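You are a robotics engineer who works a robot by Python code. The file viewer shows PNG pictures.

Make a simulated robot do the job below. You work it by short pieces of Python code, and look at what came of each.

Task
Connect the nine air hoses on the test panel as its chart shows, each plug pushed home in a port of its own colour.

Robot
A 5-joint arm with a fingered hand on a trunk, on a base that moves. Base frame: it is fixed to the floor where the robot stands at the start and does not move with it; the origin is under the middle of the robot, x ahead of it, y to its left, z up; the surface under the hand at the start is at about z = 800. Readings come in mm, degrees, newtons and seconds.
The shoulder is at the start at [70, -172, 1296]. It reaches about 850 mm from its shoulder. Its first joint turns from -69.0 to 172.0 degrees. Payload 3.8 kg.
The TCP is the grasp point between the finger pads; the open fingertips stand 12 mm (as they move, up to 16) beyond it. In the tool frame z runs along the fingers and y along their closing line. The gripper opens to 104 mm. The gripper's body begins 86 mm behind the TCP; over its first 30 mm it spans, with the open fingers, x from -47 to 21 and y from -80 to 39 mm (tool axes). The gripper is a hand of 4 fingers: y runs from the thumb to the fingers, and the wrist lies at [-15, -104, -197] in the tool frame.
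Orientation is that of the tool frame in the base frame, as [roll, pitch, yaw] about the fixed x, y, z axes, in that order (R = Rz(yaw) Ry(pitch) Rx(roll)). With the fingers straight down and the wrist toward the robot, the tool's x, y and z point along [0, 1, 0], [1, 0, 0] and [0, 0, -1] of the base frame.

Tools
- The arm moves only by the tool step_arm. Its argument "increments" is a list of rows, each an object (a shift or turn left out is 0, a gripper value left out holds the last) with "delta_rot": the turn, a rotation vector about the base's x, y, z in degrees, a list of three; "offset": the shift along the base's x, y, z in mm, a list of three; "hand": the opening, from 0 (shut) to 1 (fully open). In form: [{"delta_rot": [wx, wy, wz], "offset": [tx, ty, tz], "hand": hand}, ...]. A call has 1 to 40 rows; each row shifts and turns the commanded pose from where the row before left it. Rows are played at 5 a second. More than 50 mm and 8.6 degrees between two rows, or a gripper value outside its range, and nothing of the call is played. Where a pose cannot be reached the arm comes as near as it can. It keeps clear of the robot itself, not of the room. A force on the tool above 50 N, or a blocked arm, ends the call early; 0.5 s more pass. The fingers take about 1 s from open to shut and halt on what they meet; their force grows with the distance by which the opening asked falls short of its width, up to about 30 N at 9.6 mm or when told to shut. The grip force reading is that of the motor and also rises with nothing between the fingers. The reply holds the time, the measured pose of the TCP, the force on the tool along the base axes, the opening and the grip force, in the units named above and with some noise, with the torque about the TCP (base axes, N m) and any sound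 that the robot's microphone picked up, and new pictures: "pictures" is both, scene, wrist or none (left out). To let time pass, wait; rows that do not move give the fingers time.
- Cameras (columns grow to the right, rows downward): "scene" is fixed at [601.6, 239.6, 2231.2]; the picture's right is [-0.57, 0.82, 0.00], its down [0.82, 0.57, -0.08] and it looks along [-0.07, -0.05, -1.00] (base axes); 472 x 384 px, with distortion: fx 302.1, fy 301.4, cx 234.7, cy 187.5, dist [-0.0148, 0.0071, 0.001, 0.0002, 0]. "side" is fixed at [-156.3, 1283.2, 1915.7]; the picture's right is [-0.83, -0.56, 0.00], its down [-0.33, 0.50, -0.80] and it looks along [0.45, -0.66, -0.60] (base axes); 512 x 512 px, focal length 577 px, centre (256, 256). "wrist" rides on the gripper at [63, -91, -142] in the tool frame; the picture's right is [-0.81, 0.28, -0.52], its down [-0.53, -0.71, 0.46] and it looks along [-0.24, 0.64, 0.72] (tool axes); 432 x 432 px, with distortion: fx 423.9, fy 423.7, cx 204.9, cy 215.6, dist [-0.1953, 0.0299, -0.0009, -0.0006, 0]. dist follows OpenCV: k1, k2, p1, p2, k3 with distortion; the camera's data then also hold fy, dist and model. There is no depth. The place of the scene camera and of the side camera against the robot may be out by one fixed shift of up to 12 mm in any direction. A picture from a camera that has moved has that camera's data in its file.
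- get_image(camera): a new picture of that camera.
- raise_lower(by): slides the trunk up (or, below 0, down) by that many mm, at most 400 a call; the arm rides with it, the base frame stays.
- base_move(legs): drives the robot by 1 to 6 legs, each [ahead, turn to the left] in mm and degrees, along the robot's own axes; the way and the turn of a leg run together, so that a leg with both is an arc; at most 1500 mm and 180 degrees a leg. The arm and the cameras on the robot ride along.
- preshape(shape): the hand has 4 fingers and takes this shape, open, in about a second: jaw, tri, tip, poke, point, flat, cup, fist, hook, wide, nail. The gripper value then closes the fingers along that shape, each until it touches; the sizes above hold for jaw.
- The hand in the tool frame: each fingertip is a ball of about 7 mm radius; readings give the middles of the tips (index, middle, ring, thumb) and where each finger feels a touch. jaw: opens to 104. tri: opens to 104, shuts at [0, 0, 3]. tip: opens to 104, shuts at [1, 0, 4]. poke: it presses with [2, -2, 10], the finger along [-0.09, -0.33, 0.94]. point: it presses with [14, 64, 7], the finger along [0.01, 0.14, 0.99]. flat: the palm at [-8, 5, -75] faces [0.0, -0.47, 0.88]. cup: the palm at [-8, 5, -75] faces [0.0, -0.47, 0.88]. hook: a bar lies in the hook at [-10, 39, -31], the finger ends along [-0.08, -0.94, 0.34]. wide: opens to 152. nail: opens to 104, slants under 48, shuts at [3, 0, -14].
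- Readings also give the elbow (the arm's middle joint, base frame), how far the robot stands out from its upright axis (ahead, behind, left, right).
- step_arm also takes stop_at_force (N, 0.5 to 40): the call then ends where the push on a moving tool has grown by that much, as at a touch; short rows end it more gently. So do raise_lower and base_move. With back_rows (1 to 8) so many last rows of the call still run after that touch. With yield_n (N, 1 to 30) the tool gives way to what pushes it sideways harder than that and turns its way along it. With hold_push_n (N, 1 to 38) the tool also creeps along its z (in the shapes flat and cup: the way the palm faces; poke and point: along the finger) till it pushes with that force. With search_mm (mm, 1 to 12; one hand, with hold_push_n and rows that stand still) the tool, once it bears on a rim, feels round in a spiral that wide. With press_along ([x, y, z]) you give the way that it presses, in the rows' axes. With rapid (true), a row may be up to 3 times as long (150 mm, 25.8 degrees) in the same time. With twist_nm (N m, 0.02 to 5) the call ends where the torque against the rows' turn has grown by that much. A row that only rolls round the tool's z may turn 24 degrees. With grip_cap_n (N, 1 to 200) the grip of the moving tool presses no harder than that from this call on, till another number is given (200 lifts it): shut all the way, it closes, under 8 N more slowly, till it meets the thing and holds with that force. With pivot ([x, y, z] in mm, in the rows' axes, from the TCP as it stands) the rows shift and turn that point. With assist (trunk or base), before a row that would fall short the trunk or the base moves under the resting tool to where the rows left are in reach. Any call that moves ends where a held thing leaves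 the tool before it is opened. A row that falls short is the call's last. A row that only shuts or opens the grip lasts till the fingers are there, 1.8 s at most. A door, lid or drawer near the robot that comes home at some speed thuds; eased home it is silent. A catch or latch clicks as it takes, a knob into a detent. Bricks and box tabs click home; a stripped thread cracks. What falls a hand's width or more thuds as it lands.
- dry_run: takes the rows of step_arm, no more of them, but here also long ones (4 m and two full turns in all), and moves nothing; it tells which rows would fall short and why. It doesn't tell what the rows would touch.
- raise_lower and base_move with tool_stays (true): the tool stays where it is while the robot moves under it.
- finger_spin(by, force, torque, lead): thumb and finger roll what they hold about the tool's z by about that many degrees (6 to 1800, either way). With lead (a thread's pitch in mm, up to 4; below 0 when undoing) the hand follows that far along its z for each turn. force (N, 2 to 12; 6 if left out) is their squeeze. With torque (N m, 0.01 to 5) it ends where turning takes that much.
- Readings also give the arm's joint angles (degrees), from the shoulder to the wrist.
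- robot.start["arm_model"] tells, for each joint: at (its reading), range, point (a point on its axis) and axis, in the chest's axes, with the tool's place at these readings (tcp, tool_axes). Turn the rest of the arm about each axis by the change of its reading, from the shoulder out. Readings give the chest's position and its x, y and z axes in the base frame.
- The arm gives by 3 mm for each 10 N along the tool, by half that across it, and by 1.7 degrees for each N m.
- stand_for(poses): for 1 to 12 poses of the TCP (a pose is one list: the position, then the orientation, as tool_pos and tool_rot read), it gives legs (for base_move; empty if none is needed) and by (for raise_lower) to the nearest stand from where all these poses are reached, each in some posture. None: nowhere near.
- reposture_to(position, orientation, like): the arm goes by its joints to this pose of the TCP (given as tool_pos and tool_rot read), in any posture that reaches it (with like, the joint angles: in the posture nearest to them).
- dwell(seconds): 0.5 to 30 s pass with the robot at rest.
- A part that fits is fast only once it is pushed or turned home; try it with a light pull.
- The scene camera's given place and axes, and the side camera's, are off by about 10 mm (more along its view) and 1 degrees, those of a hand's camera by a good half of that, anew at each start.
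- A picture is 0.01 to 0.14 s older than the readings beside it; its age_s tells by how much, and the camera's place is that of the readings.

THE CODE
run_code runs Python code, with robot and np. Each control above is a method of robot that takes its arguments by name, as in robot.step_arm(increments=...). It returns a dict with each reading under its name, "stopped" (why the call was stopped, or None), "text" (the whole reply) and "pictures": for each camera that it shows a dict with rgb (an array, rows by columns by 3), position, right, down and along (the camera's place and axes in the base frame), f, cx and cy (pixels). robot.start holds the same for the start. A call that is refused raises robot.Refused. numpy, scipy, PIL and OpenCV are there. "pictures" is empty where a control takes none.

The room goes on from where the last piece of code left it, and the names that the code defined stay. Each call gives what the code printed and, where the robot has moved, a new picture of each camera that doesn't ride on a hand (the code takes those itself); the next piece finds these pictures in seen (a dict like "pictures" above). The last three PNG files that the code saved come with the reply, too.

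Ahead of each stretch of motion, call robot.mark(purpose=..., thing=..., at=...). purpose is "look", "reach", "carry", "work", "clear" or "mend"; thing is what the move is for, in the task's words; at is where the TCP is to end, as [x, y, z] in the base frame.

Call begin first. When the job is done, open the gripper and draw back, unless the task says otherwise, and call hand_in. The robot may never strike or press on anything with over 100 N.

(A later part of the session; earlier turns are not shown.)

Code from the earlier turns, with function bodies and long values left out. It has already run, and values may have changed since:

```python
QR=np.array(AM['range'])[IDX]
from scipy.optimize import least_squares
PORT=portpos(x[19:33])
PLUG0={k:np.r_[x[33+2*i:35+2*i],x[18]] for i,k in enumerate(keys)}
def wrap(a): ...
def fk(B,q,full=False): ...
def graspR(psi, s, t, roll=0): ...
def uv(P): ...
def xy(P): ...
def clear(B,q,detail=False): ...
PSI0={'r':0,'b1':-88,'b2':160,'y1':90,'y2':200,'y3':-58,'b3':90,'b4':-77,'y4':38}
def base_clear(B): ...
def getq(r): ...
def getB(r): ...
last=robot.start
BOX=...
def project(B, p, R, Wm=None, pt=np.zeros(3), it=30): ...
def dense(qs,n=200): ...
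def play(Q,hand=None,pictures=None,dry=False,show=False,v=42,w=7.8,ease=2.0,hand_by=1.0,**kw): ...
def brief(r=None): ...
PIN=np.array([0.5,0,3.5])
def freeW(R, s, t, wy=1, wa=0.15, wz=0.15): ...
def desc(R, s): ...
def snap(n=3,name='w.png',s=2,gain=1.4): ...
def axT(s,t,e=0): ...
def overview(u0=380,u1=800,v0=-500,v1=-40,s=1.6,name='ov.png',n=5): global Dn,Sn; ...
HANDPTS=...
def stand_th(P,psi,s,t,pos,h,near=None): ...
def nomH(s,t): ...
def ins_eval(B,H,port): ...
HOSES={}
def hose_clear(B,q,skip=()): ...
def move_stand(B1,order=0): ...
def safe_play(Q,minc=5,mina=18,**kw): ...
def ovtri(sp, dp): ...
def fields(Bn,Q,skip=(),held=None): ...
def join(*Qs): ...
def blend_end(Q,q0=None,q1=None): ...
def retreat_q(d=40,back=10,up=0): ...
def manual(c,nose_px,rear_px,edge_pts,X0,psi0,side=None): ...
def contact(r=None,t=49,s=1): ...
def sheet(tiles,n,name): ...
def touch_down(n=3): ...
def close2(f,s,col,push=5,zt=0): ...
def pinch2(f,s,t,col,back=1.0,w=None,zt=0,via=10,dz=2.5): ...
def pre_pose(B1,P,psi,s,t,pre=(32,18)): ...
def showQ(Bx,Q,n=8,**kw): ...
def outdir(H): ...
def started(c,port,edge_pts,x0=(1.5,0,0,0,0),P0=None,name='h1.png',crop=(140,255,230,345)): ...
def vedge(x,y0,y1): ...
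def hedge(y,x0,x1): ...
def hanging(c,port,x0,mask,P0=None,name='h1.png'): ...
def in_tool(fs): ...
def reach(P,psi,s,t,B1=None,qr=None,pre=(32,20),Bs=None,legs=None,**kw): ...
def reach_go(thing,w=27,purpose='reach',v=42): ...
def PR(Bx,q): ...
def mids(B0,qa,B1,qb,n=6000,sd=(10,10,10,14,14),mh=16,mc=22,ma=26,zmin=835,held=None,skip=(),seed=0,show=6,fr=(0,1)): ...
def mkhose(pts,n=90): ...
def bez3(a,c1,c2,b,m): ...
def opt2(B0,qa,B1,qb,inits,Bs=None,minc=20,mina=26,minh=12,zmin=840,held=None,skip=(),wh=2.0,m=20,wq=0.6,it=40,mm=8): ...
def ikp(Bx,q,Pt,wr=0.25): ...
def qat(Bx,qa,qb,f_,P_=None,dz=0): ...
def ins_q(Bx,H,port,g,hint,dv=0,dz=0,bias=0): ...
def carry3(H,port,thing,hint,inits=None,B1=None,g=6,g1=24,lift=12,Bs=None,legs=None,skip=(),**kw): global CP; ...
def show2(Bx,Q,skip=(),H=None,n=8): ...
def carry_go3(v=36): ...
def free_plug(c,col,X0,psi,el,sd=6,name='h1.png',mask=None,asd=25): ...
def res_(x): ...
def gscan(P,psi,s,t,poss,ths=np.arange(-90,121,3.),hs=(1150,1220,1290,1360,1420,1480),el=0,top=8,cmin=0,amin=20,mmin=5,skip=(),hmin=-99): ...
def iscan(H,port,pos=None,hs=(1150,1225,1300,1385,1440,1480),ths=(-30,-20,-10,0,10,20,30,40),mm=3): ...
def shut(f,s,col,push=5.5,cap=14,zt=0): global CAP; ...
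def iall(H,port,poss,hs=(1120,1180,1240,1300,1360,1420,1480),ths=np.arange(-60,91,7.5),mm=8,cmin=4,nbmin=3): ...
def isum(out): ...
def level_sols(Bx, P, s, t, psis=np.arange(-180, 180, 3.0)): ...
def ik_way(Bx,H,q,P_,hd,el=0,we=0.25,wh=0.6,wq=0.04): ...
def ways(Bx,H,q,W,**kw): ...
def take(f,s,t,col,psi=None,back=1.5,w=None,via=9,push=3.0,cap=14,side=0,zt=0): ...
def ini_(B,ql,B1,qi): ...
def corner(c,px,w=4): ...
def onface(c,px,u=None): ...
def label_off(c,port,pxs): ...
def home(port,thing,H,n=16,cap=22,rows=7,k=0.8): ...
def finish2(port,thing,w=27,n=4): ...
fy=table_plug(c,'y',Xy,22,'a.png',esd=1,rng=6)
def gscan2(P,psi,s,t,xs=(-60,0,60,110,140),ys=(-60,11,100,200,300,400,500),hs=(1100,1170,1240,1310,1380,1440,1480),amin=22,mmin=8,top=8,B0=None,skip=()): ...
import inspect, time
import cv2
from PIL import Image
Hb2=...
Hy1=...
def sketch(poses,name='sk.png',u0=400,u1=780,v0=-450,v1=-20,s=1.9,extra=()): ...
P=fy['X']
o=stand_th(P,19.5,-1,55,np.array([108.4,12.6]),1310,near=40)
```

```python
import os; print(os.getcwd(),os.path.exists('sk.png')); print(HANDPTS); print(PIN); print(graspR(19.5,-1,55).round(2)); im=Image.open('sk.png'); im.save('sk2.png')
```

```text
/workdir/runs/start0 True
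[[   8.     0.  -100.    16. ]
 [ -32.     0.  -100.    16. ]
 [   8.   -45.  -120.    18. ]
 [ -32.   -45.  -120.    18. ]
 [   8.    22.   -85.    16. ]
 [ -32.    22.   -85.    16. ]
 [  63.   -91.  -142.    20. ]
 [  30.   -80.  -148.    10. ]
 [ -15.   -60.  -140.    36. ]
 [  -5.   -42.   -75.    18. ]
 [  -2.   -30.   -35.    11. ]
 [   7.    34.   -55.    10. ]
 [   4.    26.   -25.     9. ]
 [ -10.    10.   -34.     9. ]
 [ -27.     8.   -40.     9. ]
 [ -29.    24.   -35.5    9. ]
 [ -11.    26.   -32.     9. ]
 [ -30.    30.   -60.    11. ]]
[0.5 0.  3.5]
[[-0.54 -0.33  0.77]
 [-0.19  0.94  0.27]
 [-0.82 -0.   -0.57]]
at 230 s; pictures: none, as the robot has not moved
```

View /workdir/runs/start0/sk.png

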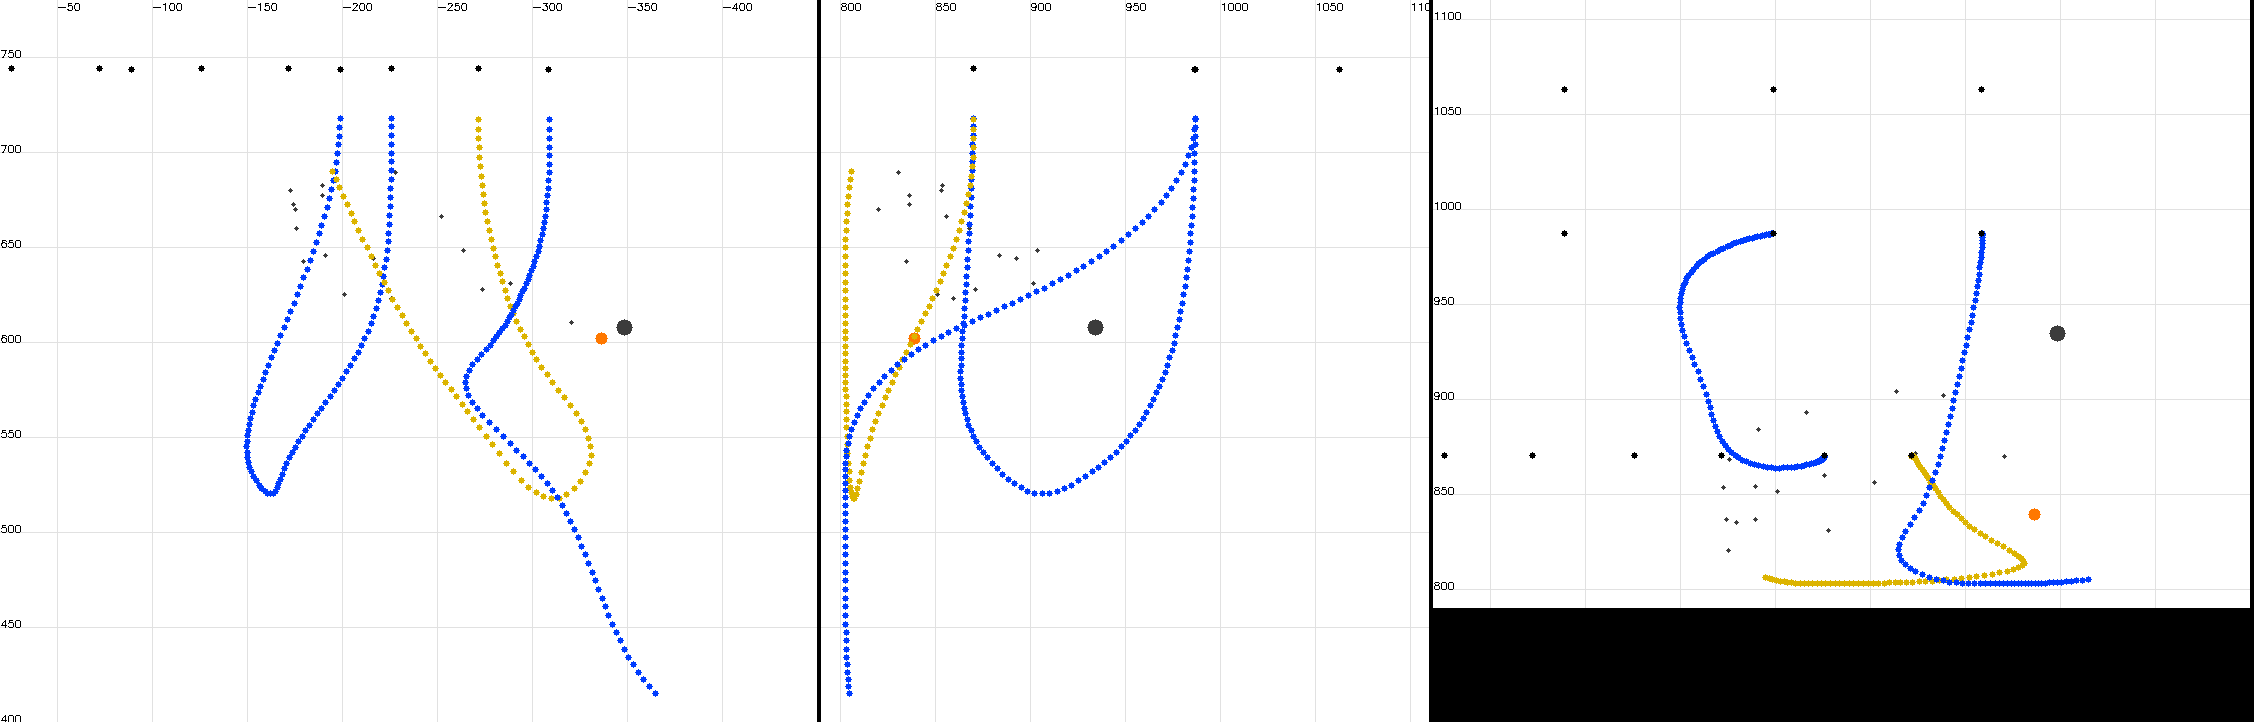

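```python
print('bend',ovtri((578,-265),(600,-295)))
for t_ in (55,58):
    G=gscan2(fy['X'],19.5,-1,t_,xs=(60,108.4,140),ys=(-60,12.6,100,200),hs=(1170,1240,1310,1380,1445),top=12)
Hn=nomH(-1,55)
IA=iall(Hn,'3y',[np.array([108.4,12.6])],hs=(1180,1240,1300,1360,1400,1445,1480),nbmin=-50); isum(IA)
for o in IA:
    if o['roll']<20: print(o['B'][2:].round(0),'r%d m%d c%d a%d nb%d'%(o['roll'],o['m'],o['ch'],o['ca'],o['nb']),o['q'])
```

```text
point [ 578. -254.  836.] [array([ 0. , -0.1]), array([-0.2,  0. ])]
bend [ 549.79 -309.64  835.64]
s -1 t 55 psi 19.5: 16 solutions, 11 good
   [ 108.   13.   31. 1240.] [-42.  70.  72.  47. -15.] {'table_hand': 9, 'manifold_hand': 41} arm 78 hose -28 m 24 base 77
   [ 140.   13.   27. 1240.] [-44.  71.  79.  44. -17.] {'table_hand': 9, 'wall_arm': 59, 'manifold_hand': 40} arm 61 hose -28 m 22 base 55
   [ 108.   13.   44. 1310.] [-40.  56.  49.  61. -21.] {'table_hand': 8, 'manifold_hand': 41} arm 82 hose -28 m 26 base 48
   [ 140.   13.   39. 1310.] [-43.  57.  59.  55. -23.] {'table_hand': 8, 'manifold_hand': 41} arm 82 hose -28 m 23 base 26
   [  60.   13.   37. 1240.] [-39.  68.  59.  55. -12.] {'table_hand': 8, 'manifold_hand': 41} arm 82 hose -28 m 27 base 110
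   [ 108.  -60.   42. 1310.] [-41.  57.  68.  44. -21.] {'table_hand': 9, 'wall_arm': 60, 'manifold_hand': 41} arm 62 hose -28 m 25 base 45
   [ 140.  100.   30. 1240.] [-43.  69.  57.  64. -17.] {'table_hand': 9, 'manifold_hand': 41} arm 82 hose -28 m 23 base 57
   [ 108.  100.   36. 1240.] [-41.  66.  45.  70. -16.] {'table_hand': 9, 'manifold_hand': 41} arm 82 hose -28 m 25 base 75
   [  60.  -60.   37. 1240.] [-39.  69.  74.  40. -12.] {'table_hand': 9, 'wall_arm': 37, 'manifold_hand': 41} arm 39 hose -28 m 27 base 97
   [  60.  -60.   48. 1310.] [-37.  57.  54.  51. -18.] {'table_hand': 9, 'manifold_hand': 41} arm 82 hose -28 m 29 base 81
   [  60.  100.   31. 1170.] [-38.  77.  50.  68.  -7.] {'table_hand': 8, 'manifold_hand': 41} arm 82 hose -28 m 28 base 133
s -1 t 58 psi 19.5: 16 solutions, 11 good
   [ 108.   13.   31. 1240.] [-40.  68.  71.  48. -18.] {'table_hand': 8, 'manifold_hand': 42} arm 74 hose -31 m 26 base 78
   [ 140.   13.   27. 1240.] [-42.  69.  78.  45. -20.] {'table_hand': 8, 'wall_arm': 59, 'manifold_hand': 42} arm 61 hose -31 m 24 base 55
   [ 108.   13.   43. 1310.] [-38.  55.  48.  62. -24.] {'table_hand': 7, 'manifold_hand': 42} arm 74 hose -31 m 28 base 49
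   [ 140.   13.   39. 1310.] [-42.  56.  58.  57. -26.] {'table_hand': 7, 'manifold_hand': 42} arm 74 hose -32 m 24 base 27
   [  60.   13.   37. 1240.] [-37.  67.  58.  55. -15.] {'table_hand': 7, 'manifold_hand': 42} arm 74 hose -31 m 29 base 111
   [ 108.  -60.   41. 1310.] [-39.  56.  67.  45. -25.] {'table_hand': 8, 'manifold_hand': 42} arm 62 hose -31 m 27 base 46
   [ 140.  100.   30. 1240.] [-42.  67.  55.  65. -20.] {'table_hand': 8, 'manifold_hand': 42} arm 74 hose -31 m 24 base 57
   [ 108.  100.   36. 1240.] [-39.  65.  44.  72. -19.] {'table_hand': 7, 'manifold_hand': 42} arm 74 hose -31 m 27 base 75
   [  60.  -60.   37. 1240.] [-37.  67.  74.  40. -15.] {'table_hand': 8, 'wall_arm': 36, 'manifold_hand': 42} arm 38 hose -31 m 29 base 97
   [  60.  -60.   47. 1310.] [-35.  55.  53.  53. -21.] {'table_hand': 8, 'manifold_hand': 42} arm 74 hose -31 m 31 base 82
   [  60.  100.   31. 1170.] [-36.  75.  50.  68. -10.] {'table_hand': 7, 'manifold_hand': 43} arm 74 hose -32 m 30 base 133
    roll~-100 n=6 best [ 108.   13.   45. 1445.] r-95 m20 c27 a131 nb36 [-39.  63. 109. -88. -62.]
    roll~-80 n=12 best [ 108.   13.   22. 1445.] r-72 m26 c30 a134 nb43 [ -7.  39. 111. -78. -96.]
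    roll~-60 n=18 best [ 108.   13.    0. 1400.] r-58 m29 c31 a152 nb47 [  17.    9.  107.  -83. -127.]
    roll~-40 n=5 best [ 108.   13.  -15. 1400.] r-49 m14 c30 a153 nb49 [  24.   -9.   97.  -81. -138.]
    roll~80 n=1 best [ 108.   13.    8. 1360.] r87 m47 c28 a93 nb38 [ 7. 33. 59. 67. 40.]
    roll~100 n=4 best [ 108.   13.    0. 1180.] r92 m42 c29 a38 nb36 [10. 38. 91. 36. 52.]
    roll~120 n=1 best [ 108.   13.    0. 1360.] r110 m33 c31 a71 nb26 [18. 19. 45. 75. 50.]
[ -15. 1300.] r-48 m13 c30 a151 nb50 [  33.  -10.  104.  -98. -136.]
[  -8. 1300.] r-53 m11 c31 a142 nb48 [  31.   -1.  110. -100. -133.]
[   0. 1300.] r-60 m10 c31 a142 nb47 [  27.    9.  115. -101. -129.]
[   8. 1300.] r-67 m9 c31 a146 nb45 [  22.   20.  119. -103. -124.]
[ -15. 1360.] r-49 m13 c30 a154 nb50 [  27.  -10.  101.  -88. -137.]
[  -8. 1360.] r-54 m22 c31 a153 nb48 [  24.   -1.  106.  -89. -133.]
[   0. 1360.] r-59 m21 c31 a152 nb47 [  20.    9.  111.  -91. -127.]
[   8. 1360.] r-65 m20 c31 a147 nb45 [  15.   19.  115.  -92. -121.]
[  15. 1360.] r-72 m19 c30 a143 nb43 [   8.   31.  118.  -93. -112.]
[  22. 1360.] r-80 m17 c30 a134 nb41 [  -1.   43.  120.  -94. -102.]
[  30. 1360.] r-89 m15 c29 a114 nb38 [-13.  54. 120. -97. -91.]
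[  38. 1360.] r-101 m10 c26 a126 nb34 [ -26.   64.  119. -101.  -80.]
[ -15. 1400.] r-49 m14 c30 a153 nb49 [  24.   -9.   97.  -81. -138.]
[  -8. 1400.] r-54 m22 c31 a153 nb48 [  21.   -1.  102.  -82. -133.]
[   0. 1400.] r-58 m29 c31 a152 nb47 [  17.    9.  107.  -83. -127.]
[   8. 1400.] r-64 m25 c31 a148 nb46 [  11.   19.  111.  -84. -119.]
[  15. 1400.] r-70 m23 c31 a145 nb44 [   5.   30.  114.  -85. -110.]
[  22. 1400.] r-76 m21 c30 a132 nb42 [ -4.  41. 116. -87. -99.]
[  30. 1400.] r-84 m20 c29 a112 nb40 [-15.  52. 117. -89. -86.]
[  38. 1400.] r-94 m19 c28 a123 nb37 [-28.  61. 116. -93. -75.]
[  45. 1400.] r-105 m13 c25 a127 nb31 [-39.  66. 113. -98. -68.]
[ -15. 1445.] r-50 m14 c30 a153 nb49 [  21.   -9.   92.  -73. -139.]
[  -8. 1445.] r-54 m22 c31 a153 nb48 [  18.   -1.   97.  -74. -133.]
[   0. 1445.] r-58 m31 c31 a152 nb47 [  14.    8.  102.  -75. -126.]
[   8. 1445.] r-62 m31 c31 a150 nb46 [   8.   18.  105.  -76. -118.]
[  15. 1445.] r-67 m28 c31 a146 nb45 [   2.   28.  108.  -77. -107.]
[  22. 1445.] r-72 m26 c30 a134 nb43 [ -7.  39. 111. -78. -96.]
[  30. 1445.] r-78 m25 c30 a111 nb42 [-17.  49. 112. -80. -83.]
[  38. 1445.] r-86 m25 c29 a119 nb40 [-29.  58. 111. -83. -70.]
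[  45. 1445.] r-95 m20 c27 a131 nb36 [-39.  63. 109. -88. -62.]
[  52. 1445.] r-106 m13 c24 a126 nb31 [-47.  64. 105. -92. -58.]
[ -15. 1480.] r-50 m14 c30 a153 nb49 [  20.   -9.   87.  -66. -139.]
[  -8. 1480.] r-54 m22 c31 a153 nb48 [  16.   -1.   92.  -67. -133.]
[   0. 1480.] r-57 m31 c31 a152 nb48 [  12.    8.   97.  -68. -125.]
[   8. 1480.] r-61 m36 c31 a151 nb47 [   7.   17.  100.  -69. -117.]
[  15. 1480.] r-65 m33 c31 a148 nb46 [   0.   27.  104.  -70. -106.]
[  22. 1480.] r-69 m31 c31 a137 nb44 [ -8.  37. 106. -71. -94.]
[  30. 1480.] r-73 m30 c30 a112 nb43 [-18.  47. 107. -72. -80.]
[  38. 1480.] r-79 m27 c30 a114 nb42 [-30.  56. 107. -74. -66.]
[  45. 1480.] r-87 m16 c29 a135 nb39 [-40.  61. 106. -78. -56.]
[  52. 1480.] r-96 m10 c27 a130 nb36 [-47.  62. 103. -83. -52.]
at 230 s; pictures: none, as the robot has not moved
```

```python
for th_ in (0,8,15,22,31,38,44):
    for h_ in (1240,1275,1310,1360):
        for o in ins_eval(np.array([108.4,12.6,th_,h_]),Hn,'3y'):
            if o['roll']>-40: print(th_,h_,'r%d m%d c%d a%d nb%d'%(o['roll'],o['m'],o['ch'],o['ca'],o['nb']),o['q'])
print(QR)
```

```text
0 1240 r97 m52 c29 a88 nb33 [10. 31. 81. 47. 50.]
0 1275 r101 m50 c30 a87 nb31 [11. 27. 73. 54. 49.]
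0 1310 r104 m46 c30 a80 nb30 [13. 23. 64. 61. 49.]
0 1360 r110 m33 c31 a71 nb26 [18. 19. 45. 75. 50.]
8 1360 r85 m48 c28 a86 nb38 [ 6. 35. 60. 67. 39.]
[[ -66.  170.]
 [ -23.  147.]
 [   2.  144.]
 [-115.  115.]
 [-172.  172.]]
at 230 s; pictures: none, as the robot has not moved
```

```python
HOSES['b2']=mkhose([[717,-309,987],[690,-308,982],[655,-300,955],[620,-283,900],[593,-263,857],[578,-254,836],[552,-282,812],[520,-312,803],[470,-335,803],[415,-365,805]])
pos=getB(last)[:2]
for h_ in (1270,1280,1290):
    print(stand_th(fy['X'],19.5,-1,57,pos,h_,near=38))
B1,qg=stand_th(fy['X'],19.5,-1,57,pos,1282,near=38)
def lvl(Bx,P_,psi,s,t,wy=0.02,wr=0.3,wt=1):
    Rg=graspR(psi,s,t); q,R=project(Bx,xy(P_),Rg,freeW(Rg,s,t,wt,wy,wr),PIN); return q,R
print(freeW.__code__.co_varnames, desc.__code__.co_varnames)
WP=[(470,-243,862),(525,-238,822),(578,-234,814),(630,-221,813),(668,-204,815)]
QW=[]
for w_ in WP:
    q,R=lvl(B1,w_,19.5,-1,57,0.05,0.3); QW.append(q); print(w_,q.round(0),desc(R,-1),clear(B1,q,True),[round(float(v[0])) for v in fields(B1[None],q[None])[:3]])
```

```text
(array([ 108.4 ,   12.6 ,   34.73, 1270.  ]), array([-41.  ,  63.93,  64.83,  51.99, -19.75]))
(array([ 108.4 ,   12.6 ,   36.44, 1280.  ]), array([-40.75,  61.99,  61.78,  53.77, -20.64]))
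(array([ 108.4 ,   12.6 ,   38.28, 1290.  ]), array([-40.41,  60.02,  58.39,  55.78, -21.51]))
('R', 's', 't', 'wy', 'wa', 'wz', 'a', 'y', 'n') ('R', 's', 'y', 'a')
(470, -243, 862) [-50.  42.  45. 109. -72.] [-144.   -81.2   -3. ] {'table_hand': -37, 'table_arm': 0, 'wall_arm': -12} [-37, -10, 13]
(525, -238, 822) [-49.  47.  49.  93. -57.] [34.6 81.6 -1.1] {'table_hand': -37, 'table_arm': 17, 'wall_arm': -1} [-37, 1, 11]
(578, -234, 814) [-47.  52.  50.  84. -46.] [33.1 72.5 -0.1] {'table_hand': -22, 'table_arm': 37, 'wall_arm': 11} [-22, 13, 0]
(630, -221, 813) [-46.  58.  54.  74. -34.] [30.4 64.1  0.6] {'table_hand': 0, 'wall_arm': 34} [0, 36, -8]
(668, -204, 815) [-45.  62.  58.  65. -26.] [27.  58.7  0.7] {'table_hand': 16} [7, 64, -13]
at 230 s; pictures: none, as the robot has not moved
```

```python
def lvl(Bx,P_,psi,s,t,wy=1,wa=1,wz=0.02):
    Rg=graspR(psi,s,t); q,R=project(Bx,xy(P_),Rg,freeW(Rg,s,t,wy,wa,wz),PIN); return q,R
for Bx in (B1,stand_th(fy['X'],19.5,-1,57,pos,1240,near=31)[0]):
  print(Bx)
  for wts in ((1,1,0.02),(0.02,1,1),(0.5,1,0.5)):
    print(wts)
    for w_ in WP:
        q,R=lvl(Bx,w_,19.5,-1,57,*wts); print('  ',w_,q.round(0),desc(R,-1),clear(Bx,q,True),[round(float(v[0])) for v in fields(Bx[None],q[None])[:3]])
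```

```text
[ 108.4    12.6    36.81 1282.  ]
(1, 1, 0.02)
Traceback (most recent call last):
  File "code203", line 8, in <module>
    q,R=lvl(Bx,w_,19.5,-1,57,*wts); print('  ',w_,q.round(0),desc(R,-1),clear(Bx,q,True),[round(float(v[0])) for v in fields(Bx[None],q[None])[:3]])
                                                  ^^^^^^^
AttributeError: 'NoneType' object has no attribute 'round'
at 230 s; pictures: none, as the robot has not moved
```

```python
def ikw(Bx,q,P_,psi,s,t,wy=1,wa=1,wz=0.02,wq=0.01):
    Pt=xy(P_); a0=axT(s,t); q0_=np.array(q,float)
    def res_(x):
        p,R=PR(Bx,x); a=R@a0; return np.r_[p-Pt,np.degrees(np.arcsin(R[2,1]))*wy,np.degrees(np.arcsin(a[2]))*wa,wrap(np.degrees(np.arctan2(a[1],a[0]))-psi)*wz,(x-q0_)*wq]
    return least_squares(res_,np.clip(q0_,QR[:,0]+8,QR[:,1]-8),bounds=(QR[:,0]+7,QR[:,1]-7)).x
def tell(Bx,q,s=-1):
    p,R=PR(Bx,q); return f"{uv(p).round(0)} q {q.round(0)} hd/t/roll {desc(R,s)} {clear(Bx,q,True)} {[round(float(v[0])) for v in fields(Bx[None],q[None])[:3]]}"
for Bx,q_ in ((B1,qg),stand_th(fy['X'],19.5,-1,57,pos,1240,near=31)):
  print(Bx)
  for wts in ((0.3,0.3,0.01),(0.01,0.3,0.3),(0.15,0.3,0.1)):
    print(wts); q=q_
    for w_ in WP[::-1]:
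        q=ikw(Bx,q,w_,19.5,-1,57,*wts); print('  ',tell(Bx,q))
```

```text
[ 108.4    12.6    36.81 1282.  ]
(0.3, 0.3, 0.01)
   [ 668. -204.  815.] q [-46.  63.  60.  63. -25.] hd/t/roll [27.5 57.   0. ] {'table_hand': 19} [7, 66, -16]
   [ 630. -221.  813.] q [-51.  63.  59.  69. -30.] hd/t/roll [32. 57.  0.] {'table_hand': 17, 'wall_arm': 42} [5, 44, -7]
   [ 578. -234.  814.] q [-58.  63.  61.  73. -37.] hd/t/roll [38.2 57.   0. ] {'table_hand': 18, 'wall_arm': 23} [6, 25, 0]
   [ 525. -238.  822.] q [-59.  57.  60.  82. -42.] hd/t/roll [39.  63.   5.2] {'table_hand': 4, 'wall_arm': 3} [4, 5, 18]
   [ 470. -243.  862.] q [-59.  51.  55. 101. -45.] hd/t/roll [42.5 74.4 14.8] {'table_hand': -2, 'table_arm': 50, 'wall_hand': 60, 'wall_arm': -20} [-2, -18, 30]
(0.01, 0.3, 0.3)
   [ 668. -204.  815.] q [-38.  57.  50.  73. -14.] hd/t/roll [19.6 57.  14.4] {'table_hand': -2, 'table_arm': 56, 'wall_arm': 52} [-2, 54, -14]
   [ 630. -221.  813.] q [-37.  53.  43.  84. -12.] hd/t/roll [19.6 57.  21.5] {'table_hand': -15, 'table_arm': 37, 'wall_arm': 25} [-15, 27, -16]
   [ 578. -234.  814.] q [-36.  48.  36.  98.  -9.] hd/t/roll [19.7 57.  31.1] {'table_hand': -30, 'table_arm': 13, 'wall_arm': 3} [-30, 5, -9]
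   [ 525. -238.  822.] q [-37.  44.  32. 108.  -7.] hd/t/roll [21.6 57.3 39.5] {'table_hand': -36, 'table_arm': -3, 'wall_arm': -9} [-36, -7, 7]
   [ 470. -243.  862.] q [-53.  50.  49. 108. -16.] hd/t/roll [34.6 59.1 37. ] {'table_hand': 4, 'table_arm': 40, 'wall_arm': -23} [4, -21, 26]
(0.15, 0.3, 0.1)
   [ 668. -204.  815.] q [-45.  63.  59.  64. -24.] hd/t/roll [26.4 57.   1.8] {'table_hand': 19} [6, 64, -15]
   [ 630. -221.  813.] q [-49.  61.  57.  71. -27.] hd/t/roll [29.9 57.2  3.1] {'table_hand': 15, 'wall_arm': 39} [4, 41, -7]
   [ 578. -234.  814.] q [-54.  60.  58.  76. -32.] hd/t/roll [34.4 57.5  4.8] {'table_hand': 12, 'wall_arm': 18} [4, 20, -2]
   [ 525. -238.  822.] q [-59.  58.  59.  83. -35.] hd/t/roll [37.2 58.8  9.7] {'table_hand': 8, 'wall_arm': 4} [8, 6, 18]
   [ 470. -243.  862.] q [-59.  53.  55. 102. -30.] hd/t/roll [39.7 63.7 26. ] {'table_hand': 10, 'table_arm': 57, 'wall_hand': 59, 'wall_arm': -21} [10, -19, 33]
[ 108.4    12.6    30.03 1240.  ]
(0.3, 0.3, 0.01)
   [ 668. -204.  815.] q [-47.  73.  69.  60. -22.] hd/t/roll [29.9 57.   0. ] {'table_hand': 19} [7, 63, -16]
   [ 630. -221.  813.] q [-52.  73.  67.  67. -28.] hd/t/roll [36.4 57.   0. ] {'table_hand': 17, 'wall_arm': 37} [5, 39, -6]
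   [ 578. -234.  814.] q [-59.  74.  68.  74. -36.] hd/t/roll [44.5 57.7  0.7] {'table_hand': 18, 'wall_arm': 17} [6, 19, 0]
   [ 525. -238.  822.] q [-59.  66.  66.  85. -39.] hd/t/roll [43.6 65.8  8. ] {'table_hand': -8, 'table_arm': 51, 'wall_hand': 58, 'wall_arm': -5} [-8, -3, 17]
   [ 470. -243.  862.] q [-59.  60.  62. 103. -42.] hd/t/roll [48.2 77.9 18.4] {'table_hand': -16, 'table_arm': 31, 'wall_arm': -25} [-16, -23, 32]
(0.01, 0.3, 0.3)
   [ 668. -204.  815.] q [-37.  63.  61.  69.  -8.] hd/t/roll [19.6 57.  18. ] {'table_hand': -7, 'table_arm': 47, 'wall_arm': 47} [-7, 49, -13]
   [ 630. -221.  813.] q [-35.  58.  53.  83.  -4.] hd/t/roll [19.7 57.  28.6] {'table_hand': -27, 'table_arm': 19, 'wall_arm': 18} [-27, 20, -17]
   [ 578. -234.  814.] q [-31.  51.  41. 101.   4.] hd/t/roll [19.9 57.1 44. ] {'table_hand': -30, 'table_arm': -23, 'wall_arm': -4} [-30, -21, -9]
   [ 525. -238.  822.] q [-36.  49.  42. 108.   3.] hd/t/roll [25.7 58.6 47.9] {'table_hand': -29, 'table_arm': -29, 'wall_arm': -15} [-29, -27, -2]
   [ 470. -243.  861.] q [-54.  59.  58. 108. -12.] hd/t/roll [41.2 61.5 40.8] {'table_hand': -7, 'table_arm': 24, 'wall_arm': -26} [-7, -24, 25]
(0.15, 0.3, 0.1)
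   [ 668. -204.  815.] q [-45.  71.  68.  61. -20.] hd/t/roll [28.1 57.1  2.5] {'table_hand': 18, 'wall_arm': 59} [6, 61, -14]
   [ 630. -221.  813.] q [-49.  71.  66.  69. -24.] hd/t/roll [32.9 57.3  4.4] {'table_hand': 12, 'wall_arm': 33} [3, 35, -7]
   [ 578. -234.  814.] q [-55.  70.  65.  77. -29.] hd/t/roll [38.7 57.9  7.1] {'table_hand': 7, 'wall_arm': 11} [4, 13, -3]
   [ 525. -238.  822.] q [-59.  67.  65.  85. -31.] hd/t/roll [41.5 59.8 14. ] {'table_hand': -2, 'table_arm': 56, 'wall_hand': 59, 'wall_arm': -4} [-2, -2, 17]
   [ 470. -243.  862.] q [-59.  62.  62. 104. -24.] hd/t/roll [45.6 65.2 30.9] {'table_hand': -1, 'table_arm': 41, 'wall_hand': 58, 'wall_arm': -25} [-1, -23, 34]
at 230 s; pictures: none, as the robot has not moved
```

```python
print({k:np.round(v,0).tolist() for k,v in BOX.items()})
def multi(Bx,P_,psi,s,t,wts=(0.3,0.05,0.05),n=40,seed=0):
    rg=np.random.default_rng(seed); out=[]
    for i in range(n):
        q0_=QR[:,0]+10+rg.random(5)*(QR[:,1]-QR[:,0]-20); q=ikw(Bx,q0_,P_,psi,s,t,*wts,wq=0.0005); p,R=PR(Bx,q); d=desc(R,s)
        if np.linalg.norm(p-xy(P_))<1 and (R@np.cross(axT(s,t),[0,1,0]))[2]*np.cross(axT(s,t),[0,1,0])[2]<0 and abs(d[2])<8 and abs(wrap(d[0]-psi))<40 and 5<d[1]<60 and not any(np.abs(q-o).max()<3 for o in out): out.append(q)
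    return out
for Bx in ([108.4,12.6,6.6,1445],[108.4,12.6,6.6,1360],[108.4,12.6,6.6,1282],[108.4,12.6,37,1445],[108.4,12.6,37,1282],[108.4,12.6,20,1360]):
    Bx=np.array(Bx,float); print(Bx)
    for s_ in (1,-1):
        for q in multi(Bx,(605,-236,808),26,s_,35,n=16):
            print('  s',s_,tell(Bx,q,s_)); q2=ikw(Bx,q,(455,-265,808),26,s_,35,0.3,0.05,0.05); print('      ->',tell(Bx,q2,s_))
```

```text
{'table': [[235.0, -485.0, 760.0], [900.0, 1300.0, 800.0]], 'back': [[835, -600, 0], [1200, 1500, 3000]], 'wall': [[-2000, -900, 0], [2000, -495, 3000]], 'shelf': [[690, 800, 700], [900, 1400, 1400]], 'manifold': [[743.0, -298.0, 830.0], [897.0, 173.0, 926.0]], 'plate': [[819.0, -359.0, 708.0], [897.0, 201.0, 1138.0]], 'printer': [[515.0, -87.0, 708.0], [641.0, 31.0, 876.0]], 'label': [[488.0, -89.0, 866.0], [517.0, -9.0, 877.0]], 'air': [[743.0, 113.0, 964.0], [827.0, 167.0, 1086.0]], 'gauge': [[730.0, 116.0, 1028.0], [747.0, 164.0, 1076.0]], 'cyl1': [[743.0, -2.0, 964.0], [827.0, 44.0, 1086.0]], 'cap1': [[752.0, -6.0, 1086.0], [812.0, 48.0, 1128.0]], 'cyl2': [[743.0, -112.0, 964.0], [827.0, -66.0, 1086.0]], 'cap2': [[752.0, -116.0, 1086.0], [812.0, -62.0, 1128.0]], 'cyl3': [[743.0, -222.0, 964.0], [827.0, -176.0, 1086.0]], 'cap3': [[752.0, -226.0, 1086.0], [812.0, -172.0, 1128.0]], 'cyl4': [[743.0, -332.0, 964.0], [827.0, -286.0, 1086.0]], 'cap4': [[752.0, -336.0, 1086.0], [812.0, -282.0, 1128.0]]}
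[ 108.4   12.6    6.6 1445. ]
  s 1 [ 605. -236.  808.] q [-10.  22.  66.  -9.  82.] hd/t/roll [42.  37.7 -0.5] {'table_hand': 12} [-1, 108, -5]
      -> [ 455. -265.  808.] q [-32.  28.  73.  10.  86.] hd/t/roll [51.4 40.  -0.8] {'table_hand': 10} [-1, 103, 16]
[ 108.4   12.6    6.6 1360. ]
  s 1 [ 605. -236.  808.] q [-18.  30.  92. -30.  88.] hd/t/roll [41.3 34.4 -0.6] {'table_hand': 14} [-1, 116, -3]
      -> [ 455. -265.  808.] q [-44.  43.  94.   2.  94.] hd/t/roll [61.7 38.2 -1.3] {'table_hand': 11, 'wall_arm': 50} [-1, 52, 14]
[ 108.4   12.6    6.6 1282. ]
  s 1 [ 605. -236.  808.] q [-21.  37. 111. -51.  96.] hd/t/roll [36.9 31.3 -0.6] {'table_hand': 17} [-1, 98, 0]
      -> [ 455. -265.  808.] q [-41.  48. 129. -70.  98.] hd/t/roll [39.6  9.6 -4. ] {'table_hand': 26, 'wall_arm': 37} [-2, 39, 37]
[ 108.4   12.6   37.  1445. ]
  s 1 [ 605. -236.  808.] q [-27.  37.  80. -64. 128.] hd/t/roll [15.9  7.5 -1.7] {'table_hand': 27} [-1, 100, -5]
      -> [ 455. -265.  808.] q [-43.  32.  93. -74. 139.] hd/t/roll [ 5.4  0.4 -1.6] {'table_hand': 27} [-1, 122, 20]
  s 1 [ 605. -236.  808.] q [-13.  34.   9.  57. 103.] hd/t/roll [65.8 49.2 -1. ] {'table_hand': 2} [-1, 79, -11]
      -> [ 455. -265.  808.] q [-26.  29.   9.  72.  94.] hd/t/roll [76.7 47.9 -1.4] {'table_hand': 3, 'wall_arm': 34} [-1, 36, 7]
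  s -1 [ 605. -236.  808.] q [-31.  36.  44.  46. -28.] hd/t/roll [-7.  50.8 -0.6] {'table_hand': 14} [0, 98, -4]
      -> [ 455. -265.  808.] q [-47.  31.  52.  53. -34.] hd/t/roll [-0.4 45.5 -0.5] {'table_hand': 16} [0, 65, 42]
[ 108.4   12.6   37.  1282. ]
  s -1 [ 605. -236.  808.] q [-59.  68.  63.  66. -24.] hd/t/roll [34.6 45.9  0.6] {'table_hand': 17, 'wall_arm': 40} [0, 42, 2]
      -> [ 455. -265.  808.] q [-59.  44.  53.  89. -57.] hd/t/roll [33.4 72.7  1. ] {'table_hand': -30, 'table_arm': 29, 'wall_hand': 40, 'wall_arm': -22} [-30, -20, 12]
[ 108.4   12.6   20.  1360. ]
  s 1 [ 605. -236.  808.] q [-29.  42.  99. -50. 102.] hd/t/roll [42.3 17.2 -2.2] {'table_hand': 26} [-1, 93, -6]
      -> [ 455. -265.  808.] q [-35.  35. 113. -91. 121.] hd/t/roll [ 6.5 -0.5 -3.4] {'table_hand': 26} [-1, 105, 22]
  s -1 [ 605. -236.  808.] q [-34.  41.  79.  23. -34.] hd/t/roll [-12.9  58.8  -0.5] {'table_hand': 11} [0, 76, -9]
      -> [ 455. -265.  808.] q [-57.  49.  86.  32. -30.] hd/t/roll [-0.8 45.6 -0.5] {'table_hand': 16, 'wall_arm': 34} [0, 36, 42]
at 230 s; pictures: none, as the robot has not moved
```

```python
for th_,h_ in ((32,1360),(38,1380),(38,1400),(44,1400),(44,1420),(48,1440)):
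    Bx=np.array([108.4,12.6,th_,h_],float); print(Bx,'base',base_clear(Bx[None]).round(0)); q=np.array([-40,45,50,50,-28.])
    for P_,ps_,t_ in (((606,-236,808),22,48),((475,-258,808),22,48)):
        q=ikw(Bx,q,P_,ps_,-1,t_,0.3,0.1,0.04); print('   drag',tell(Bx,q))
    q=ikw(Bx,q,(580,-222,808),18,-1,55,0.3,0.3,0.01); print('   pick',tell(Bx,q))
    for o in ins_eval(Bx,Hn,'3y'): print('   ins r%d m%d c%d a%d nb%d'%(o['roll'],o['m'],o['ch'],o['ca'],o['nb']),o['q'])
```

```text
[ 108.4   12.6   32.  1360. ] base [75.]
   drag [ 606. -236.  808.] q [-44.  51.  68.  41. -23.] hd/t/roll [ 4.3 49.6 -0.1] {'table_hand': 15} [0, 82, -1]
   drag [ 475. -258.  808.] q [-59.  48.  72.  51. -35.] hd/t/roll [14.9 48.2 -0.1] {'table_hand': 16, 'wall_arm': 38} [0, 40, 36]
   pick [ 580. -222.  808.] q [-45.  48.  68.  46. -31.] hd/t/roll [ 9.1 55.  -0. ] {'table_hand': 13} [0, 82, -2]
   ins r-92 m14 c28 a114 nb37 [-16.  57. 120. -98. -87.]
[ 108.4   12.6   38.  1380. ] base [61.]
   drag [ 606. -236.  808.] q [-44.  47.  57.  49. -24.] hd/t/roll [ 7.2 49.  -0.1] {'table_hand': 15} [0, 76, -1]
   drag [ 475. -258.  808.] q [-57.  42.  62.  57. -36.] hd/t/roll [15.2 48.1 -0.1] {'table_hand': 16, 'wall_arm': 38} [0, 40, 36]
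   pick [ 580. -222.  808.] q [-44.  44.  56.  55. -33.] hd/t/roll [11.8 55.  -0. ] {'table_hand': 13} [0, 77, -3]
   ins r-98 m14 c27 a126 nb35 [-28.  63. 117. -97. -77.]
[ 108.4   12.6   38.  1400. ] base [61.]
   drag [ 606. -236.  808.] q [-40.  44.  54.  48. -25.] hd/t/roll [ 2.6 49.4 -0.1] {'table_hand': 15} [0, 85, -2]
   drag [ 475. -258.  808.] q [-53.  38.  59.  56. -36.] hd/t/roll [10.4 48.3 -0.1] {'table_hand': 15, 'wall_arm': 46} [0, 48, 37]
   pick [ 580. -222.  808.] q [-41.  40.  53.  54. -34.] hd/t/roll [ 7.3 55.  -0. ] {'table_hand': 13} [0, 86, -1]
   ins r-94 m19 c28 a124 nb37 [-28.  62. 116. -93. -74.]
[ 108.4   12.6   44.  1400. ] base [48.]
   drag [ 606. -236.  808.] q [-41.  43.  44.  58. -25.] hd/t/roll [ 8.4 48.5 -0.2] {'table_hand': 15} [0, 74, -1]
   drag [ 475. -258.  808.] q [-53.  36.  50.  64. -37.] hd/t/roll [15.2 48.1 -0.1] {'table_hand': 16, 'wall_arm': 38} [0, 40, 36]
   pick [ 580. -222.  808.] q [-41.  39.  42.  64. -35.] hd/t/roll [13. 55. -0.] {'table_hand': 13} [0, 74, -3]
   ins r-104 m14 c25 a127 nb32 [-37.  66. 113. -97. -68.]
[ 108.4   12.6   44.  1420. ] base [48.]
   drag [ 606. -236.  808.] q [-37.  40.  40.  57. -25.] hd/t/roll [ 3.9 48.7 -0.2] {'table_hand': 15} [0, 83, -2]
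   drag [ 475. -258.  808.] q [-49.  33.  45.  64. -37.] hd/t/roll [10.9 48.2 -0.1] {'table_hand': 15, 'wall_arm': 45} [0, 47, 37]
   pick [ 580. -222.  808.] q [-36.  36.  37.  64. -35.] hd/t/roll [ 8.6 55.  -0. ] {'table_hand': 13} [0, 84, -1]
   ins r-99 m19 c26 a130 nb34 [-38.  64. 112. -93. -66.]
[ 108.4   12.6   48.  1440. ] base [39.]
   drag [ 606. -236.  808.] q [-32.  36.  25.  63. -25.] hd/t/roll [ 1.4 47.5 -0.4] {'table_hand': 16} [0, 89, -3]
   drag [ 475. -258.  808.] q [-42.  29.  29.  72. -37.] hd/t/roll [ 9.  48.  -0.2] {'table_hand': 16, 'wall_arm': 49} [0, 51, 37]
   pick [ 580. -222.  808.] q [-27.  32.  16.  74. -35.] hd/t/roll [ 5.3 54.9 -0.1] {'table_hand': 13} [0, 86, -1]
   ins r-101 m17 c26 a129 nb34 [-43.  64. 108. -91. -60.]
at 230 s; pictures: none, as the robot has not moved
```

```python
B0=getB(last); B1=np.array([B0[0],B0[1],38,1380.])
qpre=ikw(B1,np.array([-44,47,57,49,-24.]),(545,-238,868),12,-1,48,0.3,0.1,0.04); print(tell(B1,qpre))
qr=retreat_q(45,15,5)
for q in qr: print(tell(B0,q))
mids_=mids(B0,qr[-1],B1,qpre,n=4000,sd=(12,12,12,25,25),mh=25,skip=('4b',))
```

```text
[ 545. -238.  868.] q [-59.  56.  65.  63. -34.] hd/t/roll [29.6 50.7  0.5] {'wall_arm': 35} [60, 37, 26]
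[ 710. -298.  991.] q [  -0.   27.   93.  -56. -119.] hd/t/roll [ -3.6  55.4 -72. ] {'cyl3_hand': 47, 'cyl4_hand': 50} [24, 147, 9]
[ 692. -290.  996.] q [  -3.   27.   98.  -58. -117.] hd/t/roll [ -2.4  54.5 -71.5] {} [42, 163, 12]
[ 676. -283. 1000.] q [  -6.   27.  103.  -60. -116.] hd/t/roll [ -1.4  53.7 -71. ] {} [58, 159, 18]
128 free
[-19.  31. 115. -55. -44.] [ 588. -265.  980.] [668.  28. 915.] 740
[-32.  44. 113. -20. -83.] [ 605. -258. 1023.] [678.  42. 958.] 748
[ -25.   34.  116.  -39. -103.] [ 617. -243. 1028.] [681.  61. 963.] 772
[-50.  43.  88.  57. -67.] [ 436. -248. 1003.] [529. -37. 938.] 783
[ -18.   34.  122.  -71. -114.] [ 606. -281. 1046.] [692.  23. 981.] 790
[-29.  46. 105.   7. -73.] [ 634. -229. 1066.] [ 688.   82. 1001.] 802
at 230 s; pictures: none, as the robot has not moved
```

```python
qpre=ikw(B1,np.array([-44,47,57,49,-24.]),(552,-234,862),10,-1,52,0.15,0.1,0.1); print(tell(B1,qpre))
tr=opt2(B0,qr[-1],B1,qpre,[[[-50,43,88,57,-67]],[[-32,44,113,-20,-83]],[[-35,35,90,20,-60]]],minc=25,mina=30,minh=25,zmin=880,it=60)
show2(B0,tr['Q1']); show2(B1,tr['Q2'])
for Bx,Q in ((B0,tr['Q1']),(B1,tr['Q2'])):
    for q in Q[::25]: print(tell(Bx,q))
```

```text
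[ 552. -234.  862.] q [-54.  52.  60.  67. -31.] hd/t/roll [24.7 53.2  4.3] {'wall_arm': 34} [52, 36, 17]
cost 2663 order 1 mid q [-55.  41.  94.  45. -84.] sweep hand 25 arm 51 hoses 24
hand [ 58.  92. 126. 134. 120. 110. 104. 107.] min 58 arm min 46 hoses [18. 27. 44. 57. 72. 82. 85. 85.] min 18 margin 11
    [[676, -283, 1000], [643, -277, 992], [610, -268, 987], [574, -258, 983], [537, -251, 980], [498, -247, 979], [458, -246, 980], [414, -243, 985]]
hand [25. 25. 28. 40. 50. 54. 61. 52.] min 25 arm min 36 hoses [46. 49. 44. 29. 24. 31. 29. 17.] min 17 margin 8
    [[508, -44, 920], [488, -72, 914], [475, -102, 909], [471, -134, 904], [476, -163, 899], [491, -190, 890], [516, -214, 878], [552, -234, 862]]
[ 676. -283. 1000.] q [  -6.   27.  103.  -60. -116.] hd/t/roll [ -1.4  53.7 -71. ] {} [58, 159, 18]
[ 617. -270.  988.] q [ -25.   34.  107.  -30. -107.] hd/t/roll [-15.4  82.1 -62.5] {} [119, 104, 41]
[ 553. -254.  981.] q [-39.  41. 105.  -2. -97.] hd/t/roll [ -8.2  87.8 -49.7] {} [126, 65, 65]
[ 484. -246.  979.] q [-49.  44.  99.  24. -89.] hd/t/roll [ -0.2  88.6 -35.3] {'wall_arm': 45} [107, 47, 85]
[508. -44. 920.] q [-55.  41.  94.  45. -84.] hd/t/roll [-146.9  -89.6  -21. ] {'printer_hand': 45, 'label_hand': 25} [25, 94, 46]
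[477. -96. 910.] q [-57.  39.  84.  60. -82.] hd/t/roll [ 32.7  89.9 -14.7] {'table_hand': 53, 'label_hand': 45} [28, 92, 46]
[ 472. -151.  901.] q [-58.  41.  74.  70. -74.] hd/t/roll [34.6 84.7 -9.9] {'table_hand': 49} [49, 87, 25]
[ 499. -199.  886.] q [-57.  46.  65.  73. -58.] hd/t/roll [34.7 72.6 -3.6] {'table_hand': 56, 'wall_arm': 47} [56, 49, 30]
at 230 s; pictures: none, as the robot has not moved
```

```python
tr=opt2(B0,qr[-1],B1,qpre,[[[-50,43,88,57,-67]],[[-55,41,94,45,-84]],[[-45,35,110,20,-70]]],minc=45,mina=32,minh=28,zmin=880,it=60)
show2(B0,tr['Q1']); show2(B1,tr['Q2'])
def go2(thing,at,tr,qr,B1,qend,purpose='reach',w1=None,w2=None,v=42,legs=None,**kw):
    robot.mark(purpose=purpose,thing=thing,at=[float(x) for x in np.round(at,0)]); q0=getq(last)
    Q=join(dense([q0]+list(qr),20),tr['Q1']) if qr is not None else tr['Q1']
    if not tr['move']: 
        safe_play(Q,v=v,hand=None if w2 is None else w2/104,grip_cap_n=200,**kw); brief(); return
    safe_play(Q,v=v,hand=None if w1 is None else w1/104,grip_cap_n=200)
    if legs: drive(legs,B1,tr['order'])
    else: move_stand(B1,tr['order'])
    qe=qend(getB(last)); safe_play(blend_end(tr['Q2'],getq(last),qe),v=v,hand=None if w2 is None else w2/104,**kw); brief()
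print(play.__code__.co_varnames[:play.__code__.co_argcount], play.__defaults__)
```

```text
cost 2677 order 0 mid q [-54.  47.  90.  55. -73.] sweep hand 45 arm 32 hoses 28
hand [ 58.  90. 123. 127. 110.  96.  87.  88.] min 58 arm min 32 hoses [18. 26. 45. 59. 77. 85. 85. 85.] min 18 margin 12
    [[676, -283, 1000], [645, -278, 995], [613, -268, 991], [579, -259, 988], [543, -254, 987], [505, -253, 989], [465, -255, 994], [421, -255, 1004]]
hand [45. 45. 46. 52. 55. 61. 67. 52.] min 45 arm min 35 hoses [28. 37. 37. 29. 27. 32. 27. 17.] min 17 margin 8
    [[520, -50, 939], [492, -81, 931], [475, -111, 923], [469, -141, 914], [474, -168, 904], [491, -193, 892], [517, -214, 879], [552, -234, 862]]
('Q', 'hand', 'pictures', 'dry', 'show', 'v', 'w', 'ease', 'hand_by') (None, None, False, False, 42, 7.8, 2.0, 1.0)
at 230 s; pictures: none, as the robot has not moved
```

```python
go2('yellow hose of valve D, to draw its free plug out from under the blue loop',xy([606,-236,810]),tr,qr,B1,lambda Bx:ikw(Bx,qpre,(552,-234,862),10,-1,52,0.15,0.1,0.1),w2=9)
c=snap(4,gain=1.6); overview(380,800,-500,-40,1.8)
print(tell(getB(last),getq(last)))
```

```text
path clr hand 2 arm 32 plugs/hoses 2 margin 12 [[729, -307, 988], [656, -281, 996], [601, -265, 990], [525, -253, 988], [421, -255, 1004]]
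  path clr hand 39 arm 35 plugs/hoses 19 margin 8 [[519, -52, 939], [477, -106, 925], [470, -157, 909], [499, -201, 888], [552, -234, 862]]
t 239.9 tcp uv [ 550.6 -234.4  864.4] B [ 109.9   10.6   38.  1377.7] q [-53.9  51.9  60.1  67.1 -31.5] F uv [ 0.6 -0.8  0.1] w 6.2 gf 0.0 bias [0.2 0.3 1.6] [-0.   0.   0.1] stopped None
[ 552. -233.  860.] q [-54.  52.  60.  67. -32.] hd/t/roll [24.9 53.6  4.7] {'wall_arm': 33} [51, 35, 16]
at 240 s; pictures: scene, side, w.png, ov.png
```

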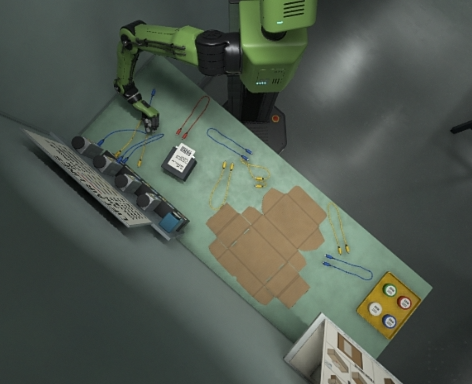

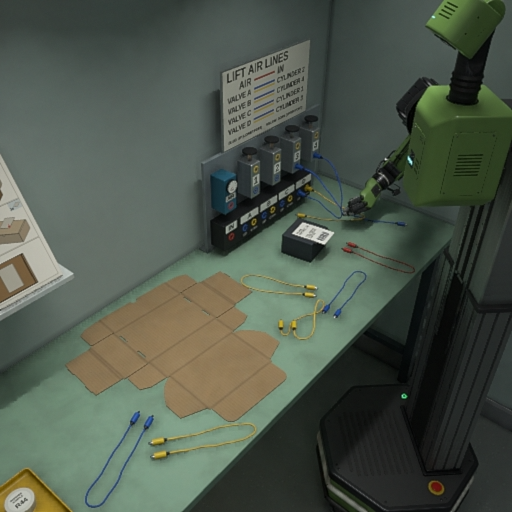

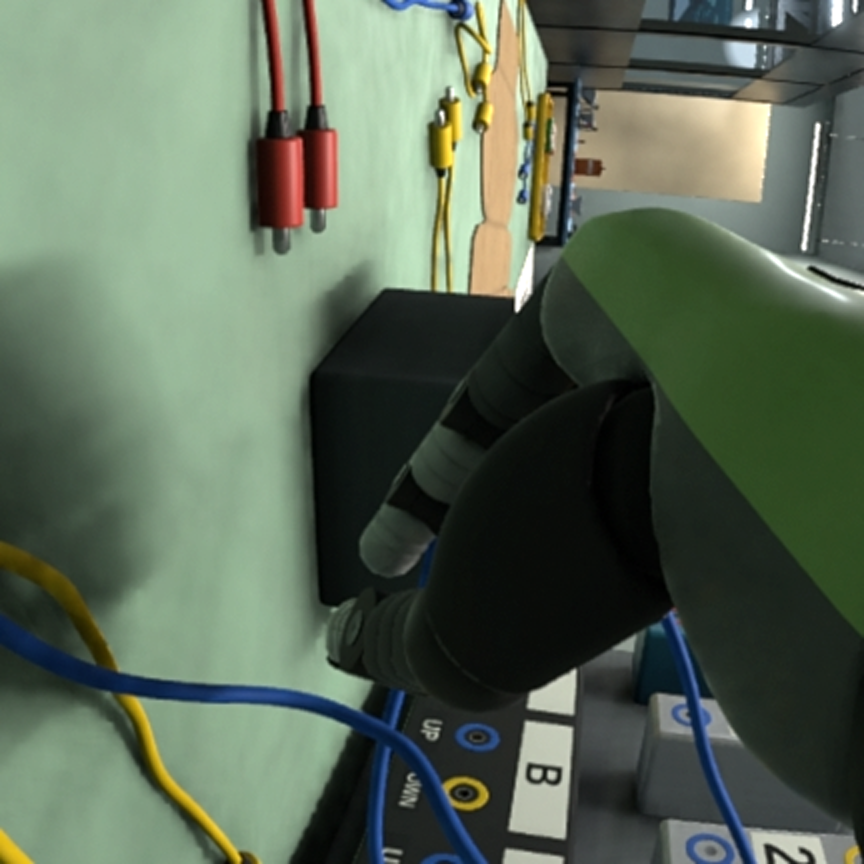

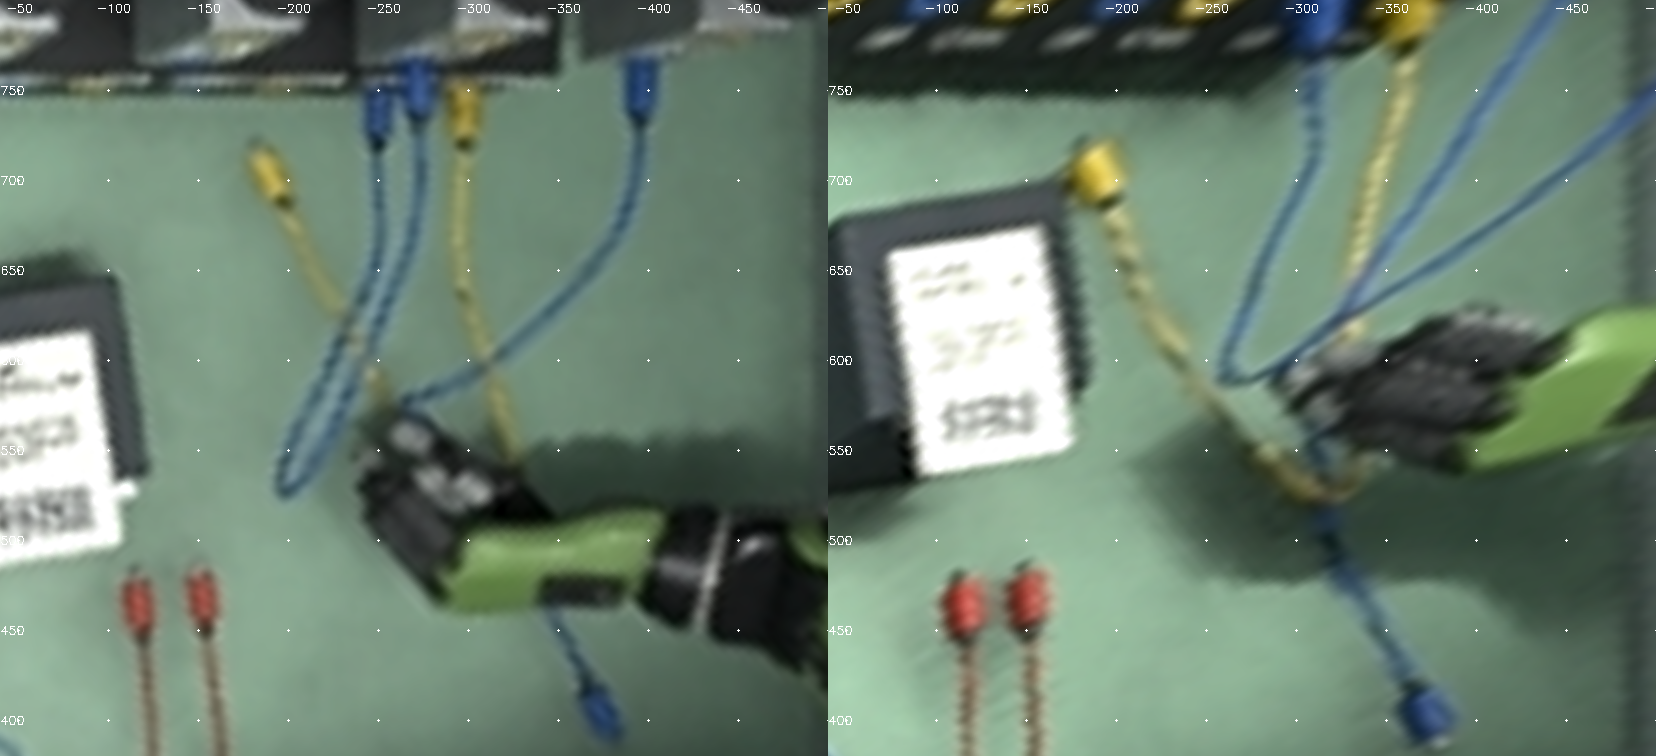

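```python
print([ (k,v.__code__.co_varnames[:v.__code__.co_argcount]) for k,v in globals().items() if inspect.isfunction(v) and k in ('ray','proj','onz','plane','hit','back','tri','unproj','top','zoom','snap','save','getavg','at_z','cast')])
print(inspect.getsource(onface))
ft=np.array(last['fingertips']); print(ft)
```

```text
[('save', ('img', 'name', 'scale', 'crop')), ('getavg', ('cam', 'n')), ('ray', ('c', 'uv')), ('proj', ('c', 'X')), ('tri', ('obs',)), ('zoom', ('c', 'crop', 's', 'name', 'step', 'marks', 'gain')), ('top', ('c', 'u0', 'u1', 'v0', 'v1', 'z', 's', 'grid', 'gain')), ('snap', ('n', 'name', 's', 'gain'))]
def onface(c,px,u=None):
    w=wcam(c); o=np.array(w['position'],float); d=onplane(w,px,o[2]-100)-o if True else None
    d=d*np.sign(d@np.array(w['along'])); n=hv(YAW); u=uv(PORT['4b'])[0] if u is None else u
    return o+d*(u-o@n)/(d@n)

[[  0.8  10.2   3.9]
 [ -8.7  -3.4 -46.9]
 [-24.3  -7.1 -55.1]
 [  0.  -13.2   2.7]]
at 240 s; pictures: none, as the robot has not moved
```

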